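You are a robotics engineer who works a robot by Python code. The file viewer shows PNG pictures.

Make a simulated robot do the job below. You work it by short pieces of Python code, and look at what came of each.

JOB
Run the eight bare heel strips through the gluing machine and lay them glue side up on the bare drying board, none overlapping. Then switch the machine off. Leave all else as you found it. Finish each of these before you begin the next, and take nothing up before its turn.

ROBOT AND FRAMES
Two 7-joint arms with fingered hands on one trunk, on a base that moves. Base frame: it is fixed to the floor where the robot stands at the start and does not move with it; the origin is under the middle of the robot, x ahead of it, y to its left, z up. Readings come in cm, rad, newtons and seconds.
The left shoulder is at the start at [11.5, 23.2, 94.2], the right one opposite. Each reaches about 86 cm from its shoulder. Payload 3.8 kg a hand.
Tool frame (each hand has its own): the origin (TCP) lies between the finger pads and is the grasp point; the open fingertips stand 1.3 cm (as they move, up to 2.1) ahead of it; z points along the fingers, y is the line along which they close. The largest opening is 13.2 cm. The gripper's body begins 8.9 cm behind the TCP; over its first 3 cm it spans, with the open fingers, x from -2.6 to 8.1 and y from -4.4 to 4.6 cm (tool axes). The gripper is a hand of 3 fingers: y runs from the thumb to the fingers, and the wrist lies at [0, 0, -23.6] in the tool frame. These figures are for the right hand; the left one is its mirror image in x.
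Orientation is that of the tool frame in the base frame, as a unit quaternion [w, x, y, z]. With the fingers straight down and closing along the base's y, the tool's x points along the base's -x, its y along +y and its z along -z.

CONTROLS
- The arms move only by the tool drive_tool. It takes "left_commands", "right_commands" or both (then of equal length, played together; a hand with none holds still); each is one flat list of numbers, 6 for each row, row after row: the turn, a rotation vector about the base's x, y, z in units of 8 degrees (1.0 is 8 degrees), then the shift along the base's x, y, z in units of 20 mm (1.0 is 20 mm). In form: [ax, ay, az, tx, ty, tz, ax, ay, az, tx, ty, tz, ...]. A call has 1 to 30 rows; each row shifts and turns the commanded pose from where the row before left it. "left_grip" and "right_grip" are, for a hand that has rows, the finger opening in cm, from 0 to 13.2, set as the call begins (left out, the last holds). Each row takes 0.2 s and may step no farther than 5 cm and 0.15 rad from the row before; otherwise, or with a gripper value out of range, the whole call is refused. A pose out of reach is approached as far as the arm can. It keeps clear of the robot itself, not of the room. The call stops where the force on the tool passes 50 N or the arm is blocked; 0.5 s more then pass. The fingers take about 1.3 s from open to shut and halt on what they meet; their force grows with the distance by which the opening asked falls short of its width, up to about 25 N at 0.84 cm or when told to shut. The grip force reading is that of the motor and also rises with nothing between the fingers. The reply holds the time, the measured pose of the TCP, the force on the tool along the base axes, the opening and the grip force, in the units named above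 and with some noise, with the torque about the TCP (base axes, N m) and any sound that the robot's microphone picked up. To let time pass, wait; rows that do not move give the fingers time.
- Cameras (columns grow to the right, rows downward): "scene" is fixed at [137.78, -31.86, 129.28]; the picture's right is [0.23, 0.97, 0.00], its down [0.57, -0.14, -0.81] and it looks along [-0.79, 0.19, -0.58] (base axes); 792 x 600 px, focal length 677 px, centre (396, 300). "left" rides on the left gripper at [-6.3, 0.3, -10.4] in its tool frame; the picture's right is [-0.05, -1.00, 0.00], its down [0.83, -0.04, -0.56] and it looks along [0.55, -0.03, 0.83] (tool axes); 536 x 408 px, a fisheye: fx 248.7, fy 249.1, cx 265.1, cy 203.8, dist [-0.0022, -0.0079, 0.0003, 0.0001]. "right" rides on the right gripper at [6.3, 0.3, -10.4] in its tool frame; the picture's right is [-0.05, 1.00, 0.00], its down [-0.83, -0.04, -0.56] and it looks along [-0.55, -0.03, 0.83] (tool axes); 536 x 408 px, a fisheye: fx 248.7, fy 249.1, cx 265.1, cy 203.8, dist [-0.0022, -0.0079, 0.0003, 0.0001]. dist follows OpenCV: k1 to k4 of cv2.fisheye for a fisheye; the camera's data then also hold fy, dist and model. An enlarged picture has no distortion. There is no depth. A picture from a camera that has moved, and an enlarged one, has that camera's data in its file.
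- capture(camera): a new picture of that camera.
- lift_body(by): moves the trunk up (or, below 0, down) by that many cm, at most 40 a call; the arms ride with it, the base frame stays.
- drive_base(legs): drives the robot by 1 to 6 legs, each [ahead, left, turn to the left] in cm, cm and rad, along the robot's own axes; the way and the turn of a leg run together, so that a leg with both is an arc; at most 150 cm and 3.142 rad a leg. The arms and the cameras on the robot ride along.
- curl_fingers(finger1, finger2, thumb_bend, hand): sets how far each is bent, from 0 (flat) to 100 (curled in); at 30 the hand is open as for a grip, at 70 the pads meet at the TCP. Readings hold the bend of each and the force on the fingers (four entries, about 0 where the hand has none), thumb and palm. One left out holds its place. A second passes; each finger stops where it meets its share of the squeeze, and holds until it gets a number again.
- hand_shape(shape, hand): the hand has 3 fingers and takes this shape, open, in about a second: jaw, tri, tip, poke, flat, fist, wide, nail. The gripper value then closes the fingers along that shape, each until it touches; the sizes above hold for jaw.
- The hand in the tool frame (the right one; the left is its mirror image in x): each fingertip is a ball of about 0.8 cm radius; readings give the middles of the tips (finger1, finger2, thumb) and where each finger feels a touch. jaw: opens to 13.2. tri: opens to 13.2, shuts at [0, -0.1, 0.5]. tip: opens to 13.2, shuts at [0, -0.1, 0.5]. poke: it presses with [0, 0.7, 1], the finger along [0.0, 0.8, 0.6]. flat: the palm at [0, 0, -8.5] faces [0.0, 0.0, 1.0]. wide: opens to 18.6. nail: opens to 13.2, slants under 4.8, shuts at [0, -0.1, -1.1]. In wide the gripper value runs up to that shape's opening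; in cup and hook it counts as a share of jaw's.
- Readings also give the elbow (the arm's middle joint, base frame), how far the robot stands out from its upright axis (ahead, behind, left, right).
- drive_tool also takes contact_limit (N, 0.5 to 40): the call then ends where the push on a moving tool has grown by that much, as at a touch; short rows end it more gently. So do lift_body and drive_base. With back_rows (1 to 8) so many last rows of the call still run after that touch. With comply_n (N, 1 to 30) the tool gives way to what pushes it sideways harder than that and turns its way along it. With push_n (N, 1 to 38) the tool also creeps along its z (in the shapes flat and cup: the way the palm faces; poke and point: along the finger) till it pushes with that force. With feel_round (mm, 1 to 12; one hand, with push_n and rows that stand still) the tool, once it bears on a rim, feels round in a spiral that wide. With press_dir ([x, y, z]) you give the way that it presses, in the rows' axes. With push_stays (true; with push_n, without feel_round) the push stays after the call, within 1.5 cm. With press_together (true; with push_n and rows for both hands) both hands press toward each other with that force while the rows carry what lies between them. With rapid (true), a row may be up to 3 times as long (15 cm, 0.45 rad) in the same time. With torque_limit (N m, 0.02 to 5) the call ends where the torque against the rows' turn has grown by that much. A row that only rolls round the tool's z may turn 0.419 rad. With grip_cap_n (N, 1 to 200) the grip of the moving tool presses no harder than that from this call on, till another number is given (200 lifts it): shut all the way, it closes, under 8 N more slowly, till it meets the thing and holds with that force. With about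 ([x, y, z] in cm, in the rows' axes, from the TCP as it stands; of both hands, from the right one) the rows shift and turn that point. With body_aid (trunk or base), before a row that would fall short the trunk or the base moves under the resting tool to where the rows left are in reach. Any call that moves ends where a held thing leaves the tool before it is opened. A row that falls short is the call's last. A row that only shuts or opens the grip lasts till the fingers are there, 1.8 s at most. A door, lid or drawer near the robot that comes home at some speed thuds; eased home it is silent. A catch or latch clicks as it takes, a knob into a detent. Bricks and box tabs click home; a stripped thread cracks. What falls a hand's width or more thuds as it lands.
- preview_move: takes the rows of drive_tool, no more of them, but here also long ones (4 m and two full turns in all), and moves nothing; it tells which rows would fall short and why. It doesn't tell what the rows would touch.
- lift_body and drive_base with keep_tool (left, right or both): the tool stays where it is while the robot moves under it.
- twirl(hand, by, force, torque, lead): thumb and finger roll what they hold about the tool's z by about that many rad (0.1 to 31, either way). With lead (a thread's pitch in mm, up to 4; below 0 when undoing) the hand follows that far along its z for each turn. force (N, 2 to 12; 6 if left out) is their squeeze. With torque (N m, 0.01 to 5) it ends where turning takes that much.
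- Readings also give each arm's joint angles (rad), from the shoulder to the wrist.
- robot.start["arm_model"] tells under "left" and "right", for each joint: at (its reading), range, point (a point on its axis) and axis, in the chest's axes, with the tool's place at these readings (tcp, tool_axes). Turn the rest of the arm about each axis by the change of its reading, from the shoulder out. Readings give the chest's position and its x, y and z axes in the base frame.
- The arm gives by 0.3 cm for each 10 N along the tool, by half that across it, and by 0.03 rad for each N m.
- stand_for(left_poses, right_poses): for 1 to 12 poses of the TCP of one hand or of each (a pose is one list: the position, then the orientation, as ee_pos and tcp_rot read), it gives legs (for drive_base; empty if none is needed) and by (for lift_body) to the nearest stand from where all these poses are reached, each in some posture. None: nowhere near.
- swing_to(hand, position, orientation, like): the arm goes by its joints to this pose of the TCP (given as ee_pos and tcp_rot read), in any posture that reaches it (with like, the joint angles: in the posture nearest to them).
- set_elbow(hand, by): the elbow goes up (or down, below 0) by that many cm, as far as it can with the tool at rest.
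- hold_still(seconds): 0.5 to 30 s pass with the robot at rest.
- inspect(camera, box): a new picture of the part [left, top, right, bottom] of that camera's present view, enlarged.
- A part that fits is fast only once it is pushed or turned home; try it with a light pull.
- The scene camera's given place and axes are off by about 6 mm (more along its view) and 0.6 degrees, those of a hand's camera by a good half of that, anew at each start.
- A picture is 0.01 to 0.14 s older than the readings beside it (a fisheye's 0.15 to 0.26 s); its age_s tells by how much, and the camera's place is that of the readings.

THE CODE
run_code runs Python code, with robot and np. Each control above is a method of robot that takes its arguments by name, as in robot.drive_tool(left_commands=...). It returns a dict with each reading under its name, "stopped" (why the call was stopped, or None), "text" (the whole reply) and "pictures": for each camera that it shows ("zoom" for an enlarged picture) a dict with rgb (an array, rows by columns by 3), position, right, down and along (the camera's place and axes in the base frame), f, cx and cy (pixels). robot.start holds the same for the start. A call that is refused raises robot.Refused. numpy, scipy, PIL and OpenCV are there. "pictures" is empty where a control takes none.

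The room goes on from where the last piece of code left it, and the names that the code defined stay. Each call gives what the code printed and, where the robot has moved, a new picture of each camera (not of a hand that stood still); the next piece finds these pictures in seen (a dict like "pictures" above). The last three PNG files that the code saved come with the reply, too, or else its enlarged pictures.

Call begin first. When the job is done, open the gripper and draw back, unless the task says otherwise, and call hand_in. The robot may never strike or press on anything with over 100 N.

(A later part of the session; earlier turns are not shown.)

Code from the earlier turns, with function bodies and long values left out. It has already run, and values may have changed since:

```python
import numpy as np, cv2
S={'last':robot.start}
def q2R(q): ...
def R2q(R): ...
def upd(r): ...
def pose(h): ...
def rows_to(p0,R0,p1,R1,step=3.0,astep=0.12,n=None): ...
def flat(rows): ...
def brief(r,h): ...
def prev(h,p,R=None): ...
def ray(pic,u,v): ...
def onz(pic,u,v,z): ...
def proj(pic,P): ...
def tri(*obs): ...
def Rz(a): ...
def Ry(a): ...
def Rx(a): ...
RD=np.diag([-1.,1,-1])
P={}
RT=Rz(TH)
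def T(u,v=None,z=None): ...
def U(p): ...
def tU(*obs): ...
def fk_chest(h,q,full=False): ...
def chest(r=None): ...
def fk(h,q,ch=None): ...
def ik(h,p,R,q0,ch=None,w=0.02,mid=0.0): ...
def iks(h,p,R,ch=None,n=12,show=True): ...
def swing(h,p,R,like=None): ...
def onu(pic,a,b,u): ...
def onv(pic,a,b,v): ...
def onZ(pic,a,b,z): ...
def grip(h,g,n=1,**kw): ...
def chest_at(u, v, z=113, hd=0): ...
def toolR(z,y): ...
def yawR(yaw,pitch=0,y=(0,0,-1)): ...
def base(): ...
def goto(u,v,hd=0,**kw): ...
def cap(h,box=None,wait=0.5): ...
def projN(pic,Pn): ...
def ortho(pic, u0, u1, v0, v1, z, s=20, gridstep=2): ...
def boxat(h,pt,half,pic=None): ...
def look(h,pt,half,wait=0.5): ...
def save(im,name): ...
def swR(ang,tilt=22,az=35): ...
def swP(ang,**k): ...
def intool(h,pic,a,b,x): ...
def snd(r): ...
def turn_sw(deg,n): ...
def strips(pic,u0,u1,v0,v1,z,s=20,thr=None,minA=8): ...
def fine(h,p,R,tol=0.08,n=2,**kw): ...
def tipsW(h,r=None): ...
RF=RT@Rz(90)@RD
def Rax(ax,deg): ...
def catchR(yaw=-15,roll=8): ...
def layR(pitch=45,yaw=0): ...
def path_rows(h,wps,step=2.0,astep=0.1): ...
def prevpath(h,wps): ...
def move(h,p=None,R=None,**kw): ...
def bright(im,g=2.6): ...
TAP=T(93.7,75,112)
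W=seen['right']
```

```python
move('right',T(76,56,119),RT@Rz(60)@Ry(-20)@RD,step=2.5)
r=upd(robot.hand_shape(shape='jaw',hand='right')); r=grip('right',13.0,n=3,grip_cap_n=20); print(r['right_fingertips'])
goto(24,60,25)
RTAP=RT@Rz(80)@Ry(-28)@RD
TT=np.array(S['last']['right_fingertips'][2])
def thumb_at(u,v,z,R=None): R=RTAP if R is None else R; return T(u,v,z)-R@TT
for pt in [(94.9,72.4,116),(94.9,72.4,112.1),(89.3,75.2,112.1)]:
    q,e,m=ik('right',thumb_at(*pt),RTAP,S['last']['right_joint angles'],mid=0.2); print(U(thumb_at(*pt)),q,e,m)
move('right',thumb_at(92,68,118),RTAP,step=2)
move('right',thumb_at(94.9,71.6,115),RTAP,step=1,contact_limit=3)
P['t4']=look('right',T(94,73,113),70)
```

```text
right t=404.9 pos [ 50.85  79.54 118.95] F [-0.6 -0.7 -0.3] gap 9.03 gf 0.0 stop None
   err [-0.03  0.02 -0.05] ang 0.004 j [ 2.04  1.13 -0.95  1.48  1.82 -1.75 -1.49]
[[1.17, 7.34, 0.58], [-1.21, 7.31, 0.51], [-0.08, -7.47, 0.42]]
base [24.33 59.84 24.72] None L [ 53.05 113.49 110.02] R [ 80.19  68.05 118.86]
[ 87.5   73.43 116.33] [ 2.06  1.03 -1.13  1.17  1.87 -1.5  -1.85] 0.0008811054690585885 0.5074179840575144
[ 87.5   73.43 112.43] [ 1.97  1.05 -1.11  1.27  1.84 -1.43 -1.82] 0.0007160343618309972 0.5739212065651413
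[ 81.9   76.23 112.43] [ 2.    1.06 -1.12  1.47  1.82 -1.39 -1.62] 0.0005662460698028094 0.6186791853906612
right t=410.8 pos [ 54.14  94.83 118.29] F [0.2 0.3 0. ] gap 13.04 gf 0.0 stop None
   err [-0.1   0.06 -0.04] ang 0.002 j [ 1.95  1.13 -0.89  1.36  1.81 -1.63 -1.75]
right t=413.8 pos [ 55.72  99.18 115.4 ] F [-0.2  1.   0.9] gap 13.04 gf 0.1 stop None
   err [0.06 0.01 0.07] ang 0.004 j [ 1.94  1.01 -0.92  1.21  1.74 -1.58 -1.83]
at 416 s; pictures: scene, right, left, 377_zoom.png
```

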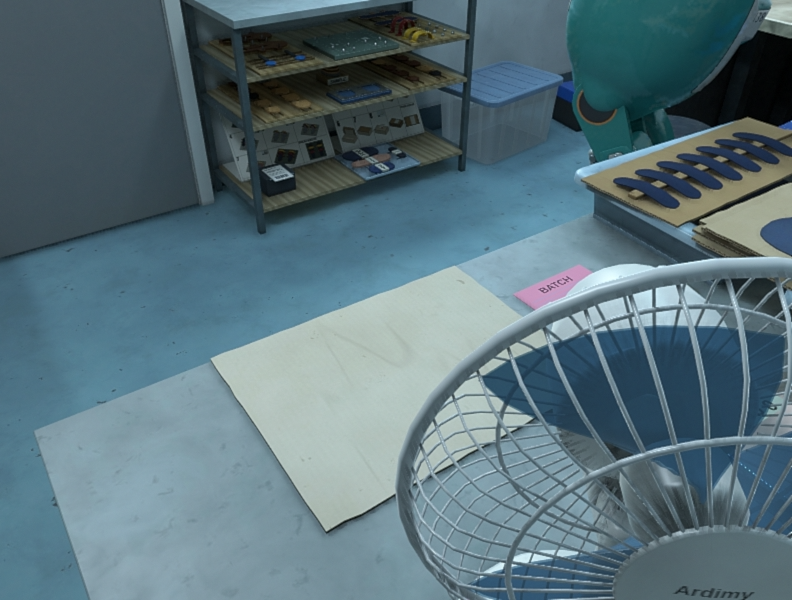

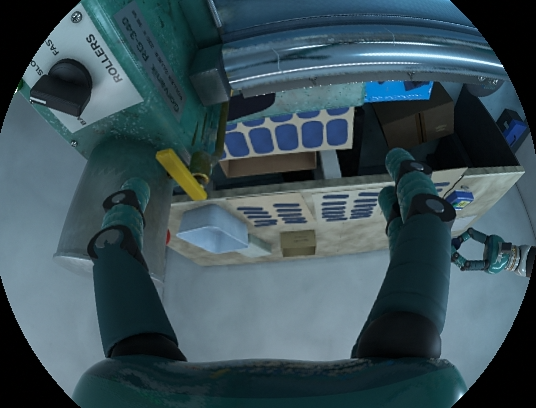

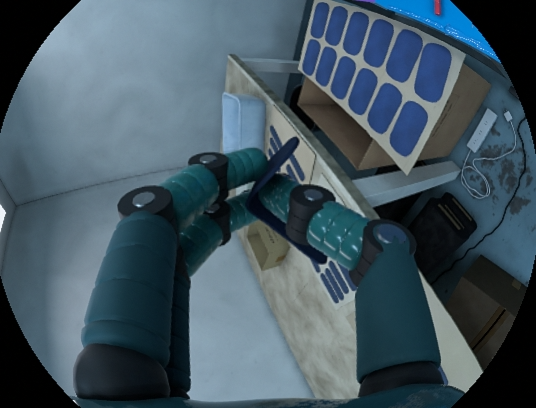

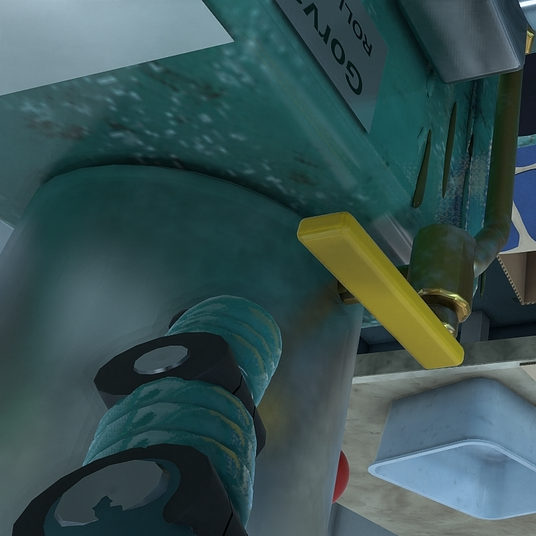

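```python
print(onZ(P['t4'],302,232,112.45),onZ(P['t4'],425,366,112.45))
r=move('right',thumb_at(94.95,72.5,112.1),RTAP,step=0.6,contact_limit=3); snd(r)
PIV=np.array([93.35,76.6])
def arc(a,rad=4.1,off=1.4):
    a=np.radians(a); e=np.array([-np.sin(a),-np.cos(a)]); n=np.array([np.cos(a),-np.sin(a)]); return PIV+rad*e+off*n
def thumb_path(pts,**kw):
    p0,R0=pose('right'); rows=[]
    for p in pts: rows+=rows_to(p0,R0,p,R0,step=0.5); p0=p
    r=upd(robot.drive_tool(right_commands=flat(rows),**kw)); brief(r,'right'); print('thumb',U(tipsW('right')[2]),r['right_finger forces']); snd(r); return r
if not r['stopped']:
    r=thumb_path([thumb_at(*arc(a),112.1) for a in (0,10,20)],contact_limit=8)
P['t5']=look('right',T(93,73.5,112.5),70)
```

```text
[ 93.74  71.75 112.45] [ 93.91  77.32 112.45]
right t=419.6 pos [ 55.4   99.91 112.59] F [1.4 1.1 2. ] gap 13.04 gf 0.0 stop None
   err [ 0.02 -0.11  0.16] ang 0.005 j [ 1.9   1.02 -0.96  1.26  1.74 -1.51 -1.8 ]
   >> right_touch: [-, -, [0.19, -6.73, -0.1]]
right t=421.3 pos [ 55.31  99.85 112.53] F [7.8 3.8 3. ] gap 12.99 gf 0.0 stop stopped in row 4 (right hand): the force on the tool changed by as much as was asked; the commanded pose now lies on the row's line, as far along as the tool got
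thumb [ 94.94  72.13 112.38] [0.0, 0.2, 0.1, 0.0, 9.2, 0.0]
   >> right_touch: [-, -, [0.27, -6.91, -0.08]]
at 423 s; pictures: scene, right, 383_zoom.png
```

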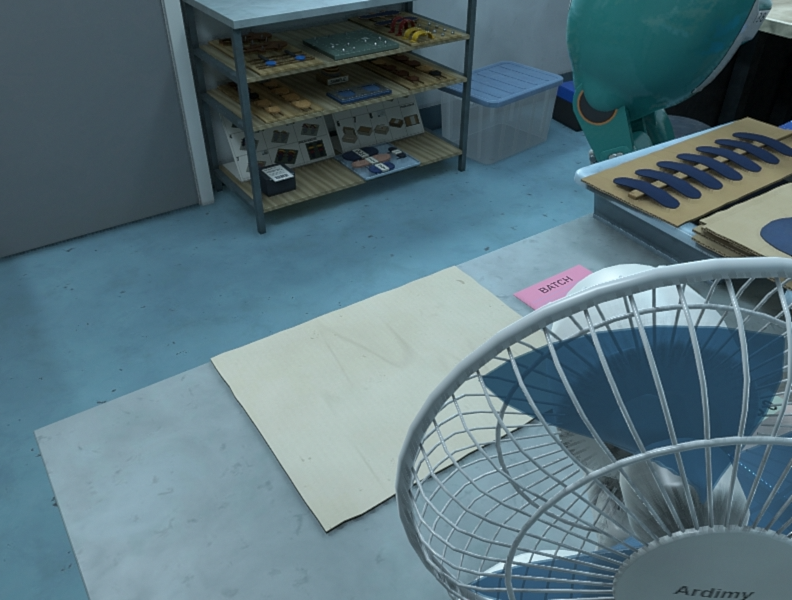

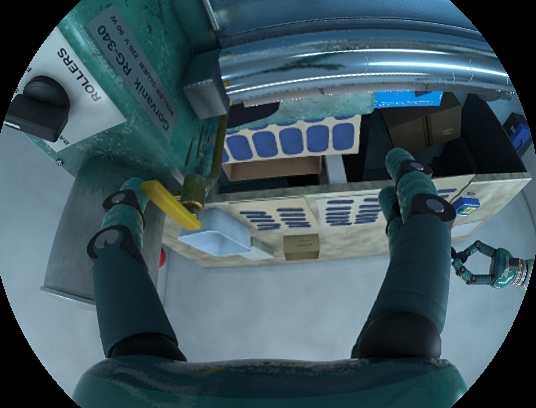

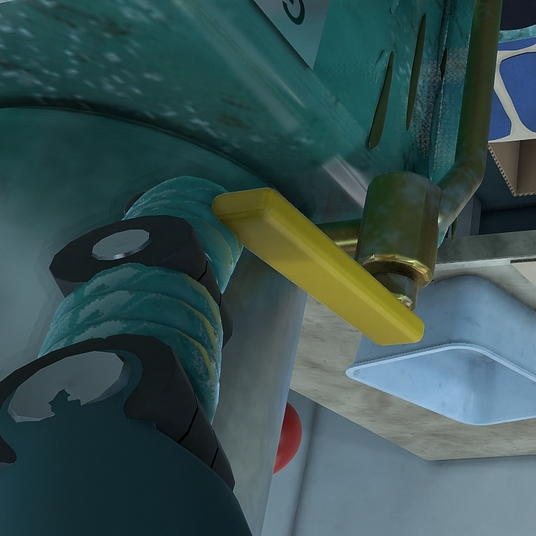

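```python
save(np.hstack([ortho(P[k],90,97,69,80,112.45,s=50,gridstep=1) for k in ['t3','t4','t5']]),'o1')
r=upd(robot.hold_still(seconds=1)); brief(r,'right'); print(U(r['right_ft_force']),r['right_finger forces'],r['left_fingertips'])
```

```text
right t=426.5 pos [ 55.43  99.82 112.59] F [10.1  3.9  4.3] gap 13.06 gf 0.1 stop None
[10.83  0.02  4.3 ] [0.0, 0.0, 0.1, 0.0, 11.7, 0.0] [[-1.18, 0.93, 0.64], [1.26, 0.87, 0.56], [0.02, -0.31, 0.03]]
at 427 s; pictures: scene, o1.png
```

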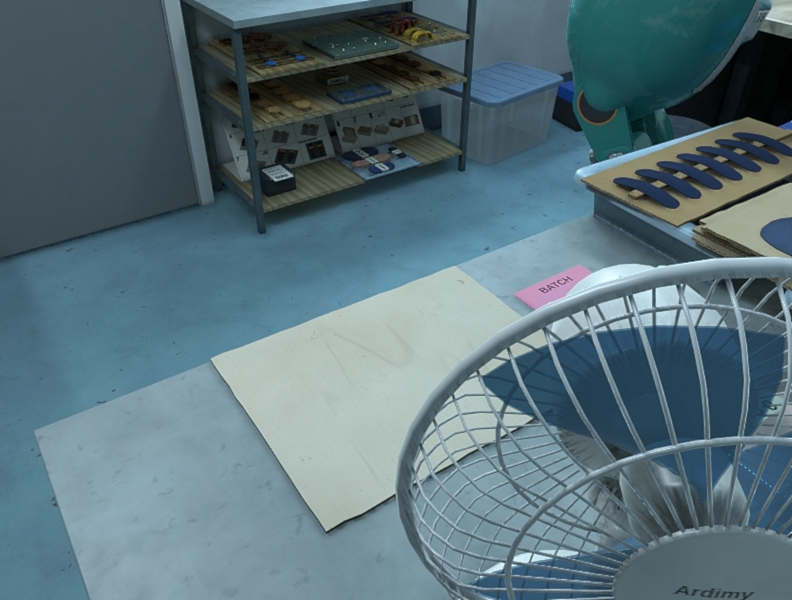

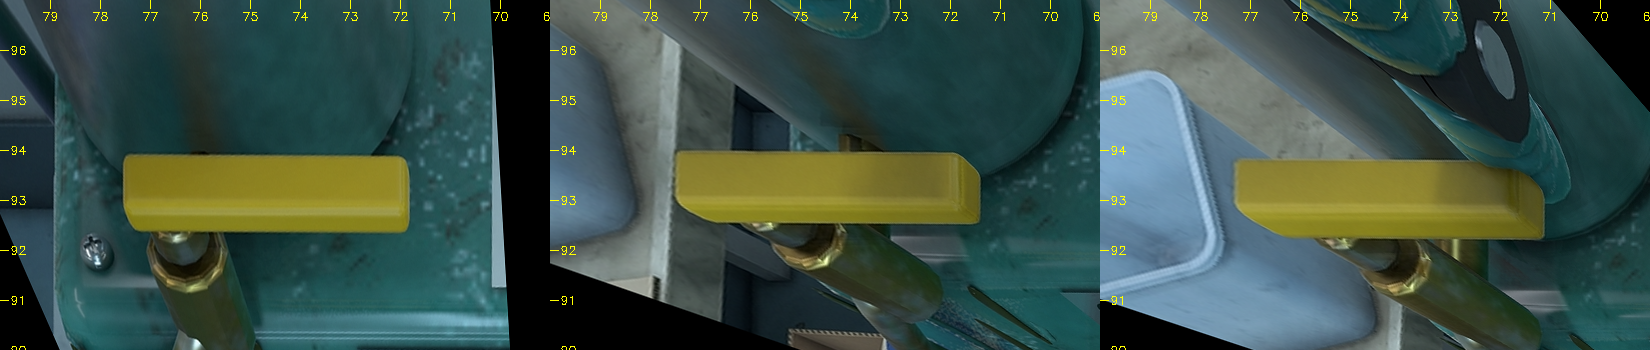

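```python
d=T(-0.1,0.02,0)/2
r=upd(robot.drive_tool(right_commands=[0,0,0,float(d[0]),float(d[1]),0]*6,contact_limit=6)); brief(r,'right'); print(U(r['right_ft_force']),U(tipsW('right')[2]),r['right_finger forces']); snd(r)
P['t6']=look('right',T(93,73.5,112.5),70,0.5)
print(U(S['last']['right_ft_force']))
move('right',thumb_at(95.3,71.8,112.6),RTAP,step=0.4,contact_limit=20)
move('right',thumb_at(94.5,68,117),RTAP,step=1)
save(np.hstack([ortho(P[k],90,97,69,80,112.45,s=50,gridstep=1) for k in ['t5','t6']]),'o1')
```

```text
right t=430.5 pos [ 55.16  99.77 112.39] F [15.6  6.3  5. ] gap 13.11 gf 0.2 stop None
[16.82  0.29  5.  ] [ 94.95  72.18 112.4 ] [0.0, 0.1, 0.1, 0.0, 17.3, 0.0]
   >> right_touch: [-, -, [0.17, -7.12, 0.05]]
[18.49  0.18  4.5 ]
right t=433.8 pos [ 55.58  99.53 112.78] F [10.5  6.6  4. ] gap 13.0 gf 0.1 stop None
   err [-0.38  0.03 -0.15] ang 0.006 j [ 1.89  1.02 -0.94  1.26  1.74 -1.53 -1.81]
right t=436.1 pos [ 56.29  95.51 117.27] F [ 0.1 -0.8  0.3] gap 13.03 gf 0.1 stop None
   err [-0.28 -0.15 -0.06] ang 0.015 j [ 1.94  1.1  -0.9   1.27  1.79 -1.64 -1.81]
at 436 s; pictures: scene, right, o1.png
```

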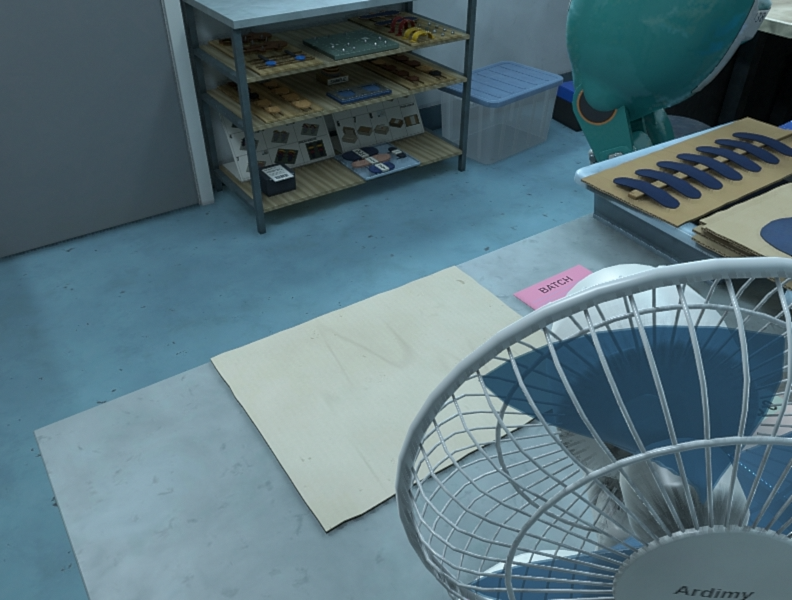

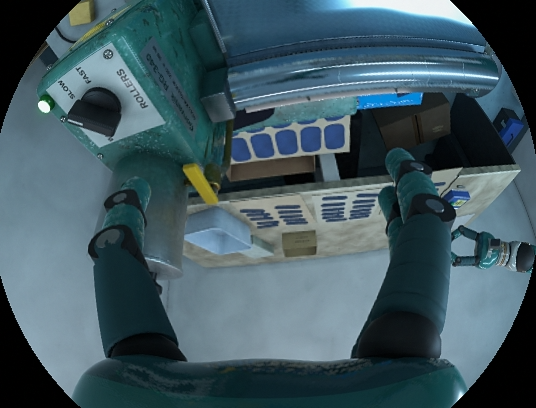

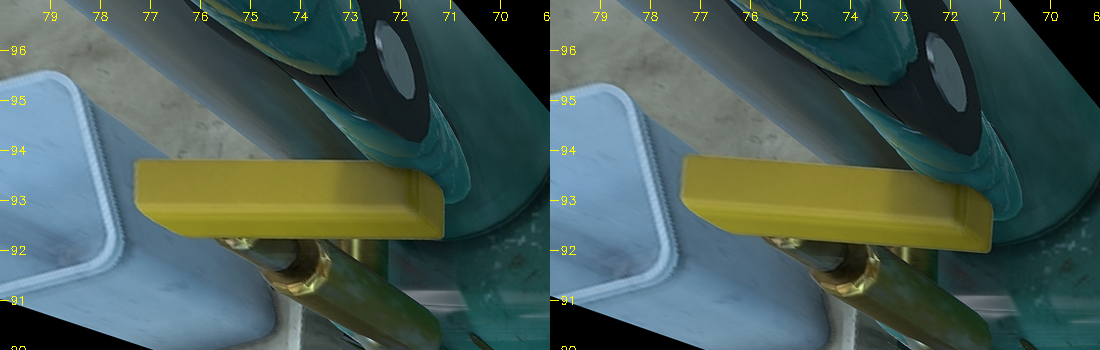

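```python
P['t7']=look('right',T(93,73.5,112.5),60,0.5)
save(np.hstack([ortho(P[k],90,97,69,80,112.45,s=50,gridstep=1) for k in ['t4','t6','t7']]),'o1')
save(np.ascontiguousarray(cap('left',[170,110,370,290],0)['rgb']),'o2')
```

```text
at 441 s; pictures: scene, o1.png, o2.png
```

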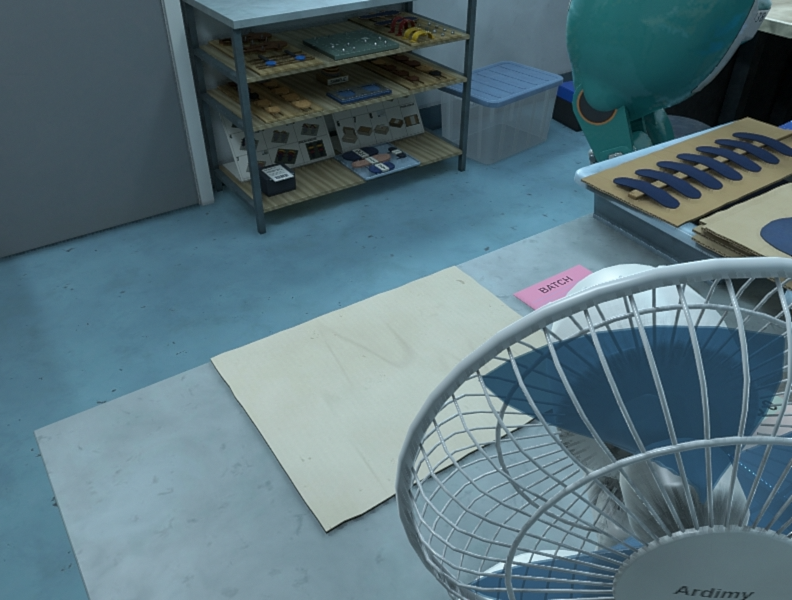

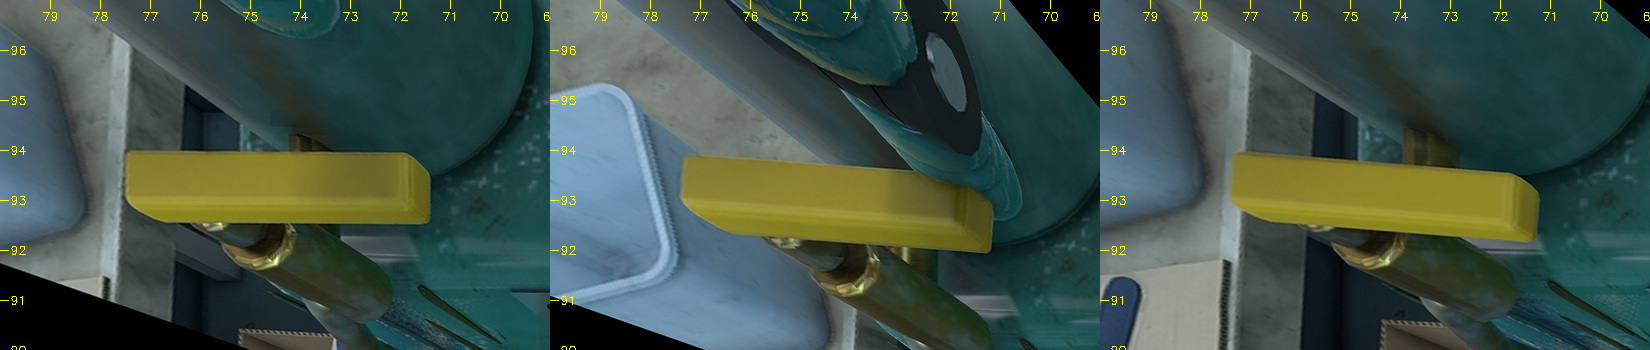

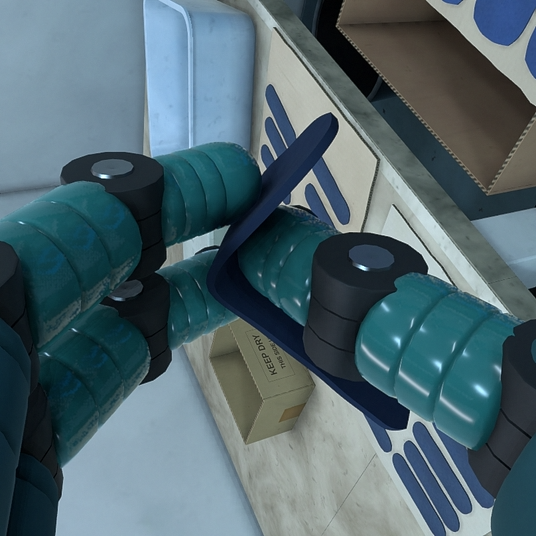

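```python
PIV=np.array([93.4,76.55])
move('right',thumb_at(94.9,71.8,114.5),RTAP,step=1)
r=move('right',thumb_at(94.85,72.7,112.1),RTAP,step=0.6,contact_limit=4); snd(r); print(U(tipsW('right')[2]))
p_cmd=None
r=thumb_path([thumb_at(*arc(a,3.9,1.1),112.0) for a in (5,12,20,28,36)],contact_limit=27); print(U(r['right_ft_force']))
P['t8']=look('right',T(92,74,112.5),70)
save(ortho(P['t8'],86,97,69,80,112.45,s=45,gridstep=1),'o1')
```

```text
right t=444.6 pos [ 55.61  99.44 114.91] F [ 0.3  0.5 -0.1] gap 13.03 gf 0.0 stop None
   err [0.03 0.09 0.08] ang 0.004 j [ 1.93  1.   -0.92  1.21  1.74 -1.58 -1.82]
right t=446.4 pos [ 55.09 100.2  112.38] F [1.4 1.3 0.2] gap 13.01 gf 0.1 stop None
   err [-0.13  0.03 -0.05] ang 0.003 j [ 1.89  1.01 -0.95  1.26  1.74 -1.51 -1.8 ]
   >> right_touch: [-, -, [0.21, -6.59, -0.25]]
[ 94.68  72.75 112.02]
right t=449.1 pos [ 53.54  99.1  112.37] F [17.6  5.   4. ] gap 13.02 gf 0.0 stop None
thumb [ 92.96  72.21 112.08] [0.0, 0.1, 0.1, 0.1, 17.4, 0.0]
   >> right_touch: [-, -, [-0.09, -6.94, -0.02]]
[18.22 -1.64  4.  ]
at 451 s; pictures: scene, right, o1.png
```

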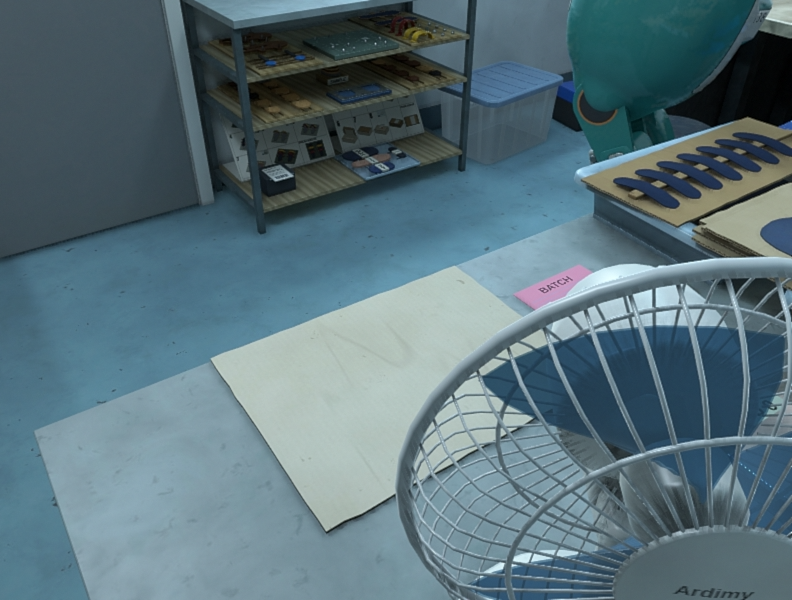

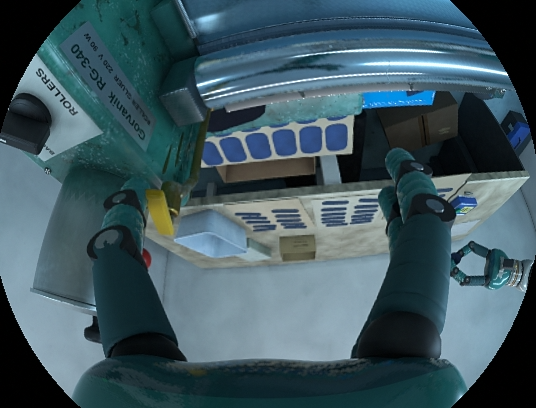

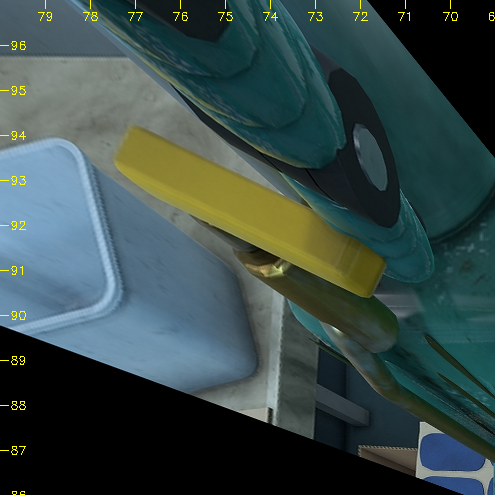

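```python
r=thumb_path([thumb_at(*arc(a,3.9,1.45),112.0) for a in (36,44,52,60)],contact_limit=10); print(U(r['right_ft_force']))
P['t8']=look('right',T(91,75,112.5),70)
ims=[ortho(P['t8'],86,97,69,80,112.45,s=45,gridstep=1)]
if not r['stopped']:
    r=thumb_path([thumb_at(*arc(a,3.9,1.45),112.0) for a in (68,76,84)],contact_limit=8); print(U(r['right_ft_force']))
    P['t9']=look('right',T(91,76,112.5),70); ims.append(ortho(P['t9'],86,97,69,80,112.45,s=45,gridstep=1))
save(np.hstack(ims),'o1')
```

```text
right t=455.3 pos [ 51.29  99.05 111.97] F [16.9 -3.6  0.6] gap 13.03 gf 0.1 stop None
thumb [ 90.63  72.91 111.56] [0.0, 0.0, 0.0, 0.0, 16.1, 0.0]
   >> right_touch: [-, -, [-0.4, -6.91, 0.35]]
[14.49 -9.42  0.6 ]
right t=459.5 pos [ 49.63 100.02 112.11] F [15.6 -9.7 -4.6] gap 12.97 gf 0.0 stop None
thumb [ 89.62  74.2  111.65] [0.0, 0.0, 0.1, 0.0, 17.6, 0.1]
   >> right_touch: [-, -, [-0.47, -7.22, 0.39]]
[ 11.09 -14.65  -4.6 ]
at 462 s; pictures: scene, right, o1.png
```

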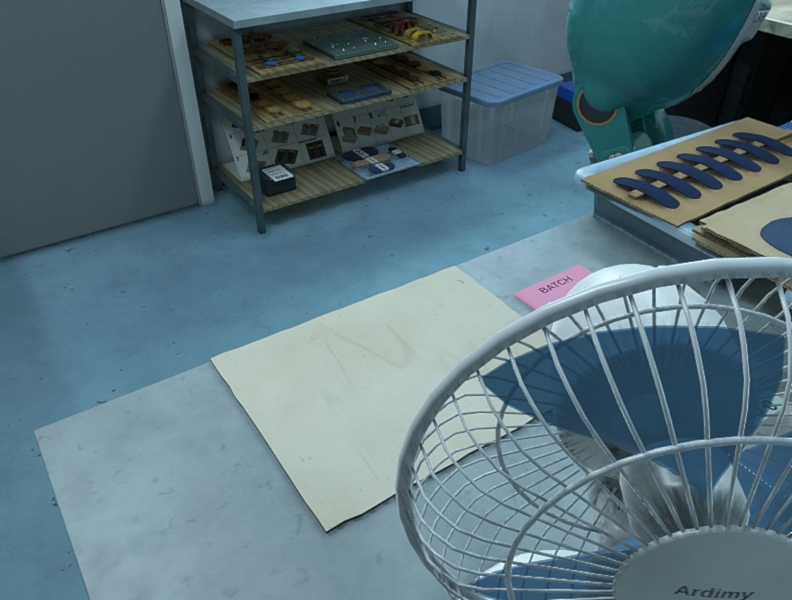

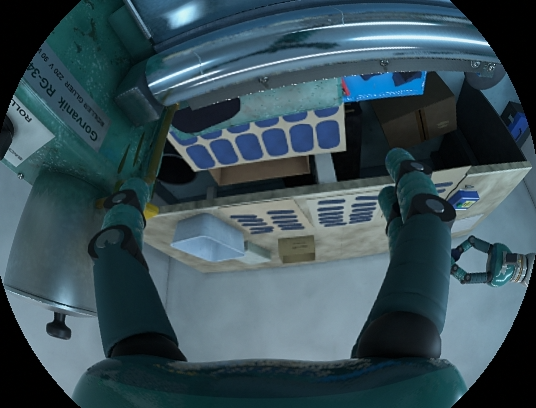

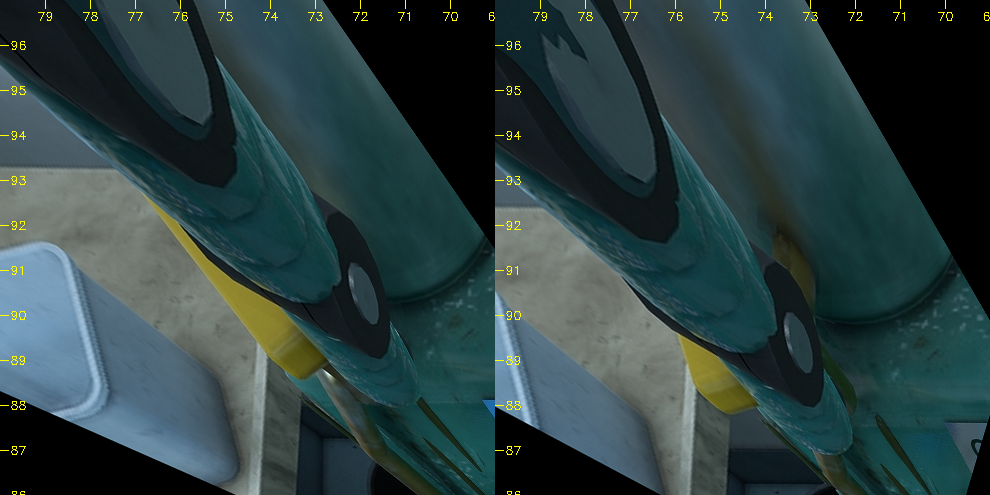

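```python
d=T(-0.01,0.13,0.02)/2
r=upd(robot.drive_tool(right_commands=[0,0,0,float(d[0]),float(d[1]),float(d[2])]*6,contact_limit=7)); brief(r,'right'); print(U(r['right_ft_force']),U(tipsW('right')[2])); snd(r)
r=upd(robot.drive_tool(right_commands=flat([[0,0,0]+list(T(0.1,-0.6,0.15)/2)]*4))); brief(r,'right'); snd(r)
move('right',thumb_at(88,68,116),RTAP,step=1)
move('right',T(82,68,117),RT@Rz(35)@Ry(-22)@RD,step=2)
P['t10']=look('right',T(91,76,112.5),50)
save(ortho(P['t10'],86,97,69,82,112.45,s=45,gridstep=1),'o1')
move('right',T(72,64,104),RT@Rz(85)@Ry(-10)@RD,step=2)
P['t11']=look('right',T(72,73,97.3),60); save(P['t11']['rgb'],'o2')
```

```text
right t=465.4 pos [ 49.17 100.57 112.26] F [ 12.1 -11.3  -6.3] gap 13.06 gf 0.1 stop None
[  7.25 -14.89  -6.3 ] [ 89.15  74.9  111.67]
   >> right_touch: [-, -, [-0.56, -7.23, 0.42]]
right t=467.1 pos [ 49.43  99.16 113.35] F [-0.2 -0.5  0.8] gap 13.02 gf 0.1 stop None
right t=469.2 pos [ 50.33  93.21 116.44] F [-0.5 -0.4 -0.4] gap 13.05 gf 0.1 stop None
   err [-0.17 -0.12  0.11] ang 0.005 j [ 1.9   1.2  -0.85  1.58  1.83 -1.59 -1.61]
right t=471.4 pos [ 52.24  93.   116.99] F [-0.8 -0.9  0.1] gap 13.05 gf 0.0 stop None
   err [ 0.06  0.13 -0.01] ang 0.005 j [ 2.06  1.12 -1.    1.6   1.61 -1.75 -0.78]
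right t=476.2 pos [ 44.47  85.44 103.98] F [0.4 0.2 0.4] gap 13.05 gf 0.1 stop None
   err [ 0.19 -0.11 -0.02] ang 0.003 j [ 1.8   1.28 -0.98  1.99  1.83 -1.62 -1.45]
at 478 s; pictures: scene, right, o1.png, o2.png
```

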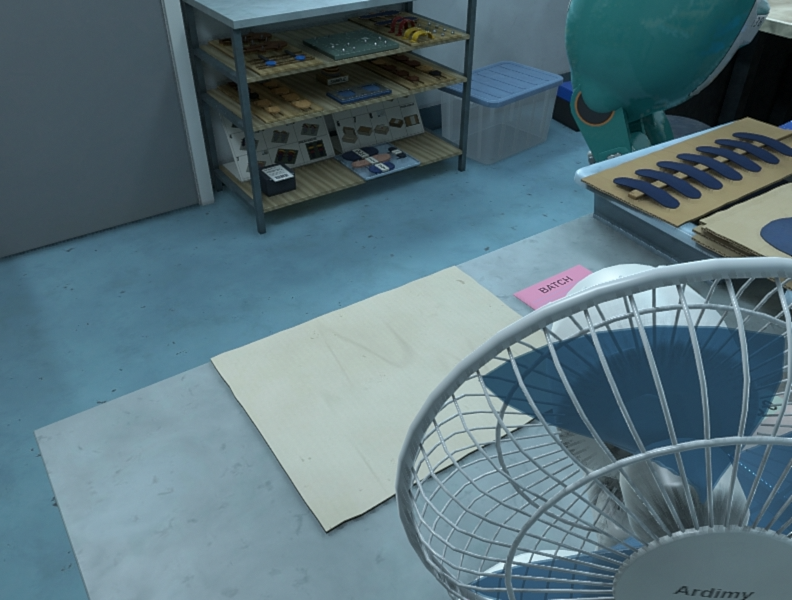

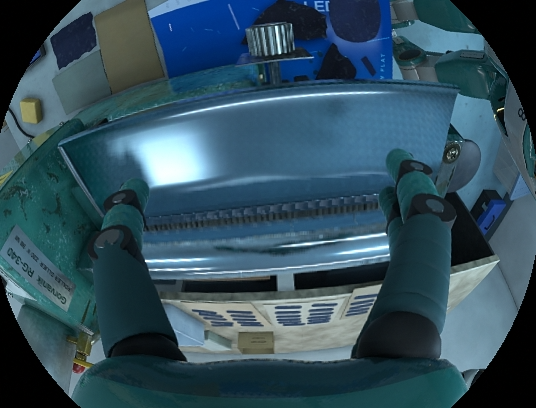

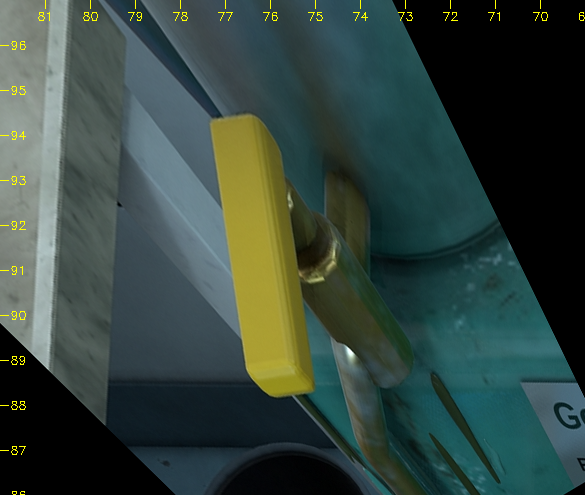

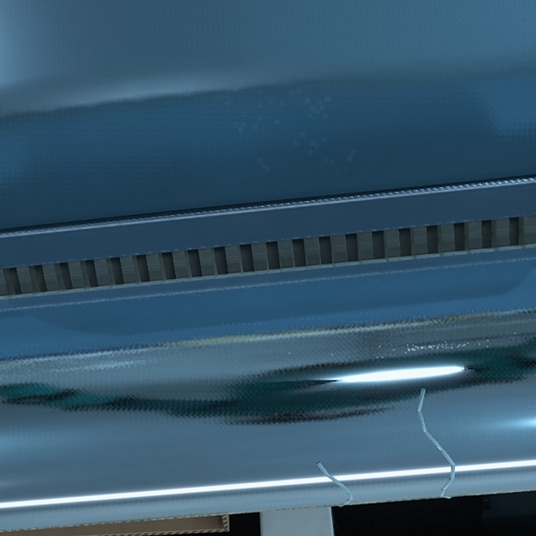

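```python
r=upd(robot.hold_still(seconds=10)); snd(r); print(r['left_fingertips'])
P['t12']=look('right',T(72,73,97.3),60,0)
save(np.hstack([bright(P['t11']['rgb'],1.8),bright(P['t12']['rgb'],1.8)]),'o2')
move('right',T(66,56,112),RT@Rz(65)@Ry(-10)@RD,step=2)
goto(12,52,0)
```

```text
[[-1.18, 0.93, 0.64], [1.26, 0.87, 0.56], [0.02, -0.31, 0.03]]
right t=494.6 pos [ 41.41  76.17 112.1 ] F [-1.2 -0.1  0.2] gap 13.05 gf 0.0 stop None
   err [-0.14  0.24  0.1 ] ang 0.008 j [ 1.94  1.52 -0.84  2.19  2.09 -1.75 -1.01]
base [10.91 55.43  0.89] None L [ 58.99  92.15 110.08] R [ 47.32  34.37 112.16]
at 497 s; pictures: scene, right, left, o2.png
```

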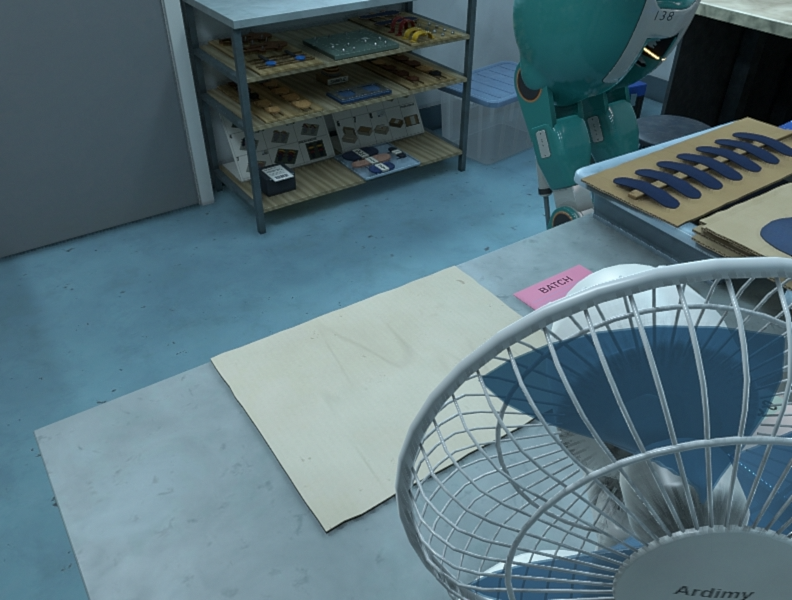

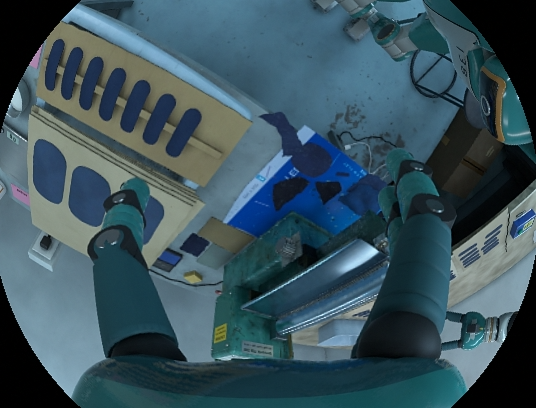

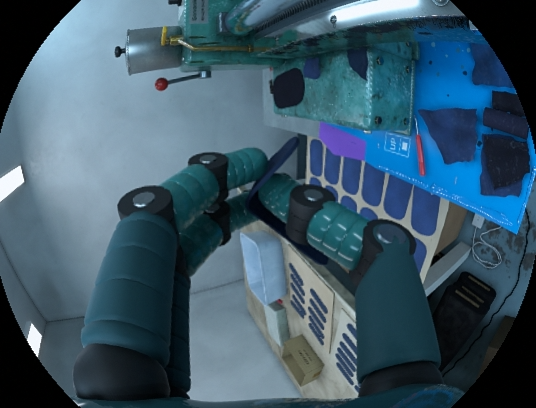

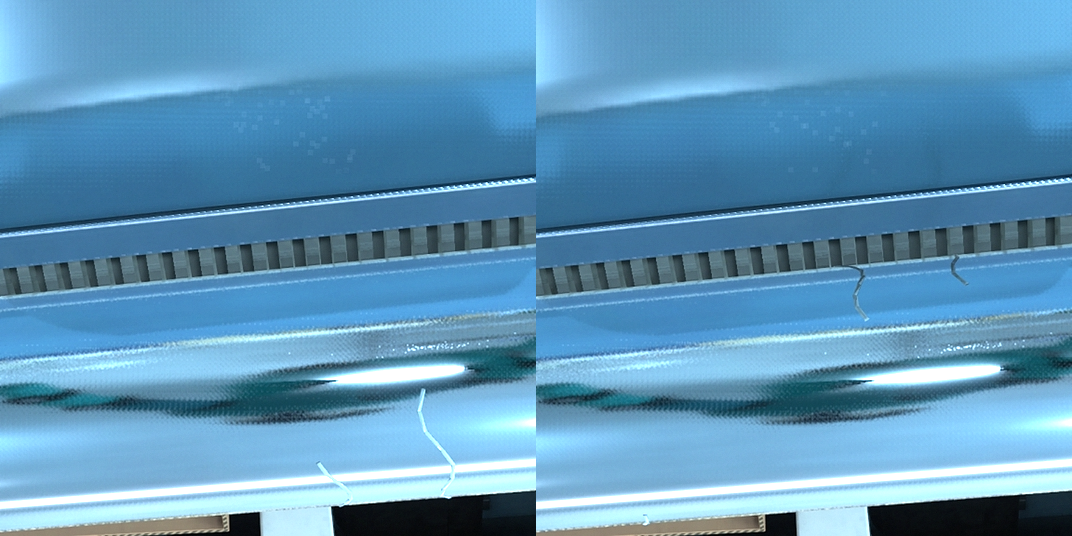

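```python
a=cap('left',[270,255,370,375],0); b=cap('left',[295,120,445,260],0)
c=cap('right',[20,30,230,260],0)
```

```text
at 500 s; pictures: 433_zoom.png, 434_zoom.png, 435_zoom.png
```

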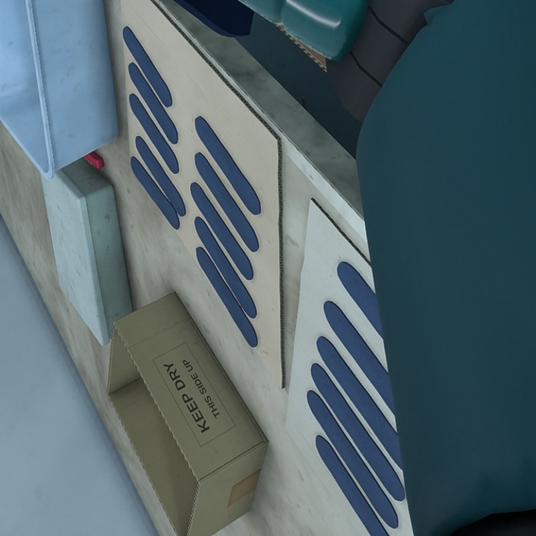

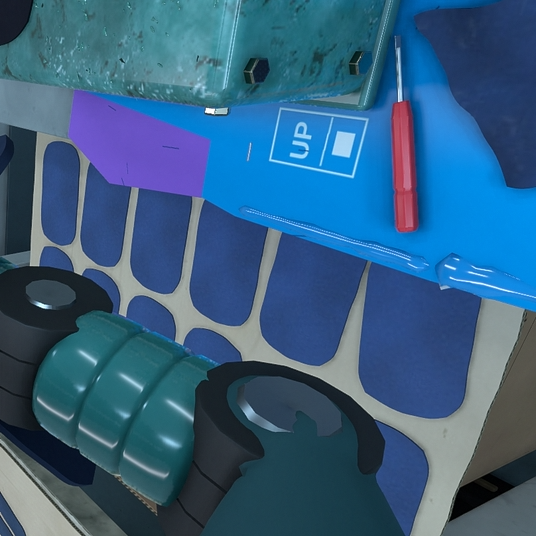

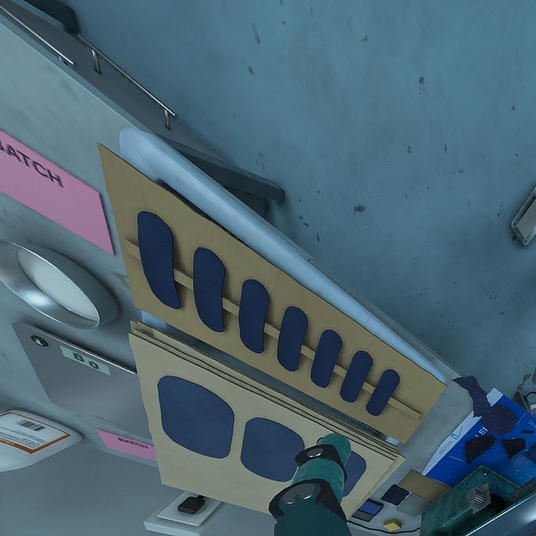

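```python
def chest_move(u,v,hd=0):
    c,C=chest(); bu,bv,bh=base(); Rr=Rz(hd-bh)
    return T(u,v,0)+Rr@(c-T(bu,bv,0)),Rr@C
ch=chest_move(9,26)
print(S['last']['left_joint angles'])
print('handover L'); o=iks('left',T(64,36,96),yawR(-15),ch,n=10)
print('handover R'); o=iks('right',T(64,30,95),RF,ch,n=6)
def jpath(h,q0,q1,ch=None,n=8):
    for s in np.linspace(0,1,n+1):
        q=np.array(q0)*(1-s)+np.array(q1)*s; p,R,pts=fk(h,q,ch); print('  %.2f'%s,U(p),'z',U(R[:,2]),'y',U(R[:,1]),'elb',U(pts[3]))
```

```text
[1.276, 2.309, -1.009, 2.414, -2.363, 0.307, -1.82]
handover L
   [ 0.81  0.88 -0.86  2.26  2.57  1.05  1.39] e0.01 m0.25 elbow [31.1  70.11 93.08]
   [ 0.82  0.89 -0.87  2.26 -0.57 -1.05 -1.75] e0.00 m0.25 elbow [31.22 70.18 93.25]
   [ 0.34 -0.22 -0.04  2.23  0.19 -0.69  2.75] e0.01 m0.18 elbow [15.49 41.85 80.68]
   [ 0.34 -0.34  0.04  2.23 -2.85  0.72 -0.59] e0.02 m0.01 elbow [15.14 38.3  81.79]
handover R
   [ 2.15  0.45 -1.6   1.11 -1.22  1.44  1.06] e0.00 m0.57 elbow [ 47.09   5.5  121.53]
   [ 2.07  0.45 -1.45  1.11  1.79 -1.52 -2.06] e0.00 m0.48 elbow [ 47.54   5.03 119.4 ]
at 500 s; pictures: none, as the robot has not moved
```

```python
goto(9,26,0)
pL=T(64,42,103)
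qL,e,m=ik('left',pL,yawR(-15),[0.82,0.89,-0.87,2.26,-0.57,-1.05,-1.75],w=0.1,mid=0.1); print(qL,e,m)
jpath('left',S['last']['left_joint angles'],qL)
print(U(S['last']['right_ee_pos']))
```

```text
base [ 8.57 25.07  0.37] None L [ 57.42  61.75 110.03] R [ 45.06   4.28 112.1 ]
[ 0.85  1.16 -0.71  2.39 -0.32 -1.01 -1.71] 0.0007507717332405135 0.12109573476747171
  0.00 [ 57.25  61.92 110.11] z [ 0.89 -0.16 -0.43] y [ 0.42 -0.07  0.91] elb [  9.91  76.77 129.13]
  0.12 [ 56.76  53.27 107.47] z [ 0.78 -0.45 -0.43] y [0.55 0.18 0.81] elb [ 13.85  78.3  127.13]
  0.25 [ 55.7   45.95 107.65] z [ 0.67 -0.67 -0.32] y [0.68 0.4  0.61] elb [ 17.54  79.38 124.51]
  0.38 [ 55.12  40.9  109.76] z [ 0.6  -0.79 -0.12] y [0.78 0.54 0.31] elb [ 20.89  79.98 121.33]
  0.50 [ 55.74  38.46 112.34] z [ 0.6  -0.8   0.09] y [ 0.8   0.6  -0.04] elb [ 23.78  80.1  117.68]
  0.62 [ 57.67  38.32 113.84] z [ 0.67 -0.7   0.25] y [ 0.73  0.55 -0.41] elb [ 26.15  79.72 113.66]
  0.75 [ 60.39  39.61 112.99] z [ 0.78 -0.55  0.29] y [ 0.56  0.42 -0.72] elb [ 27.94  78.85 109.41]
  0.88 [ 62.89  41.2  109.26] z [ 0.9  -0.39  0.21] y [ 0.31  0.22 -0.93] elb [ 29.12  77.48 105.03]
  1.00 [ 64.  42. 103.] z [ 0.97 -0.26  0.  ] y [-0. -0. -1.] elb [ 29.69  75.63 100.67]
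[ 45.06   4.28 112.1 ]
at 506 s; pictures: scene, right, left
```

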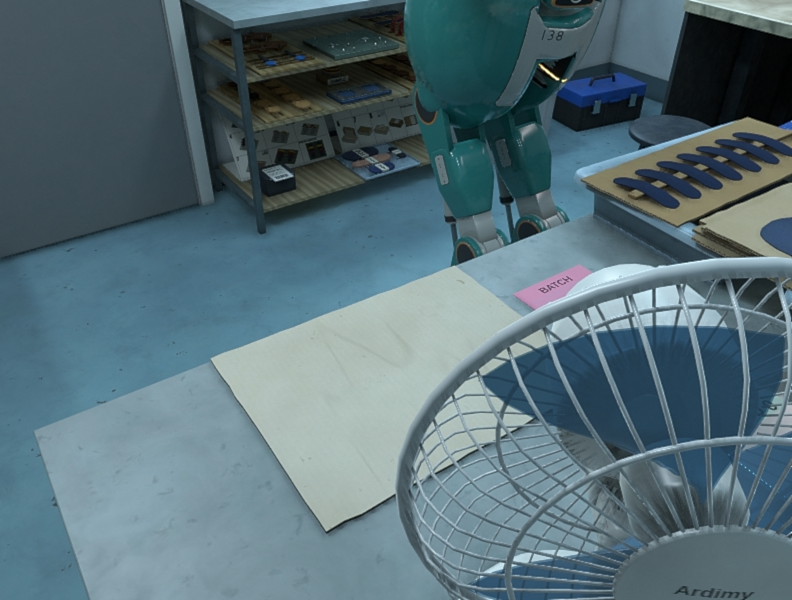

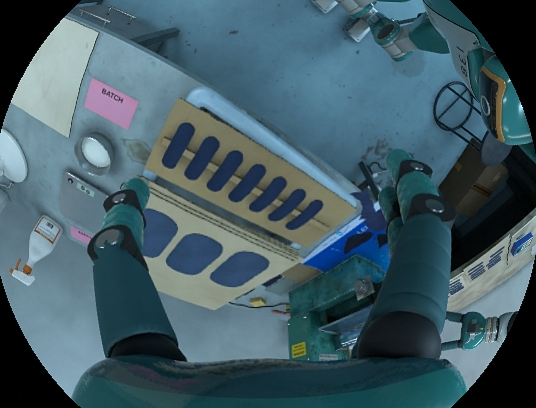

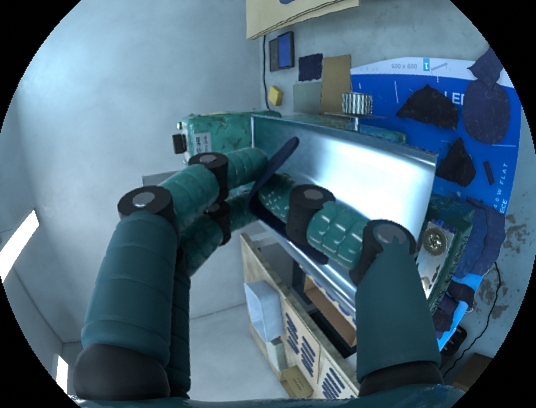

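```python
r=swing('left',pL,yawR(-15),like=qL); snd(r); print(r['left_fingertips'])
r=upd(robot.hand_shape(shape='nail',hand='right'))
move('left',T(64,39,96),yawR(-15),step=1)
move('right',T(62,24,104),RF,step=2,grip=6)
P['u1']=look('right',T(64,35,96),70); save(P['u1']['rgb'],'o1')
P['u1l']=cap('left',[150,100,390,330],0); save(P['u1l']['rgb'],'o2')
```

```text
Traceback (most recent call last):
  File "code82", line 1, in <module>
    r=swing('left',pL,yawR(-15),like=qL); snd(r); print(r['left_fingertips'])
  File "code14", line 3, in swing
    r=upd(robot.swing_to(hand=h,position=[float(x) for x in p],orientation=R2q(R),**kw)); brief(r,h); print('  U',U(r[h+'_ee_pos']),np.array(r[h+'_joint angles'])); return r
          ~~~~~~~~~~~~~~^^^^^^^^^^^^^^^^^^^^^^^^^^^^^^^^^^^^^^^^^^^^^^^^^^^^^^^^^^^^^^^
Refused: it found no way there; nothing moved
at 508 s; pictures: scene
```

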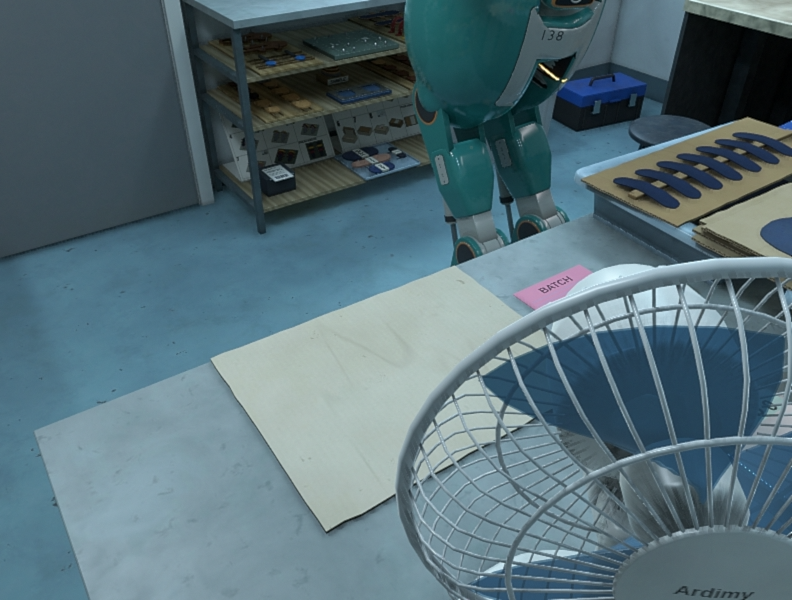

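```python
def jrows(h,q1,n=24,q0=None):
    q0=np.array(S['last'][h+'_joint angles'] if q0 is None else q0); rows=[]; pp,Rp,_=fk(h,q0)
    for s in np.linspace(0,1,n+1)[1:]:
        p,R,_=fk(h,q0*(1-s)+np.array(q1)*s); rows+=rows_to(pp,Rp,p,R,step=4.5,astep=0.145); pp,Rp=p,R
    return rows
def play(h,rows,**kw):
    while rows:
        r=upd(robot.drive_tool(**{h+'_commands':flat(rows[:30])},**kw)); rows=rows[30:]
        if r['stopped']: break
    brief(r,h); print('   U',U(r[h+'_ee_pos']),'j',np.array(r[h+'_joint angles']),'elb',U(r[h+'_elbow'])); snd(r); return r
rows=jrows('left',qL,n=28); print(len(rows))
print(robot.preview_move(left_commands=flat(rows[:30]))['text'])
```

```text
28
every row is in reach
left fingertips at the last pose, as now bent (base frame): [[45.2, 63.3, 102.1], [45.4, 60.9, 102.1], [44.9, 62.1, 103.3]]
at 511 s; pictures: scene
```

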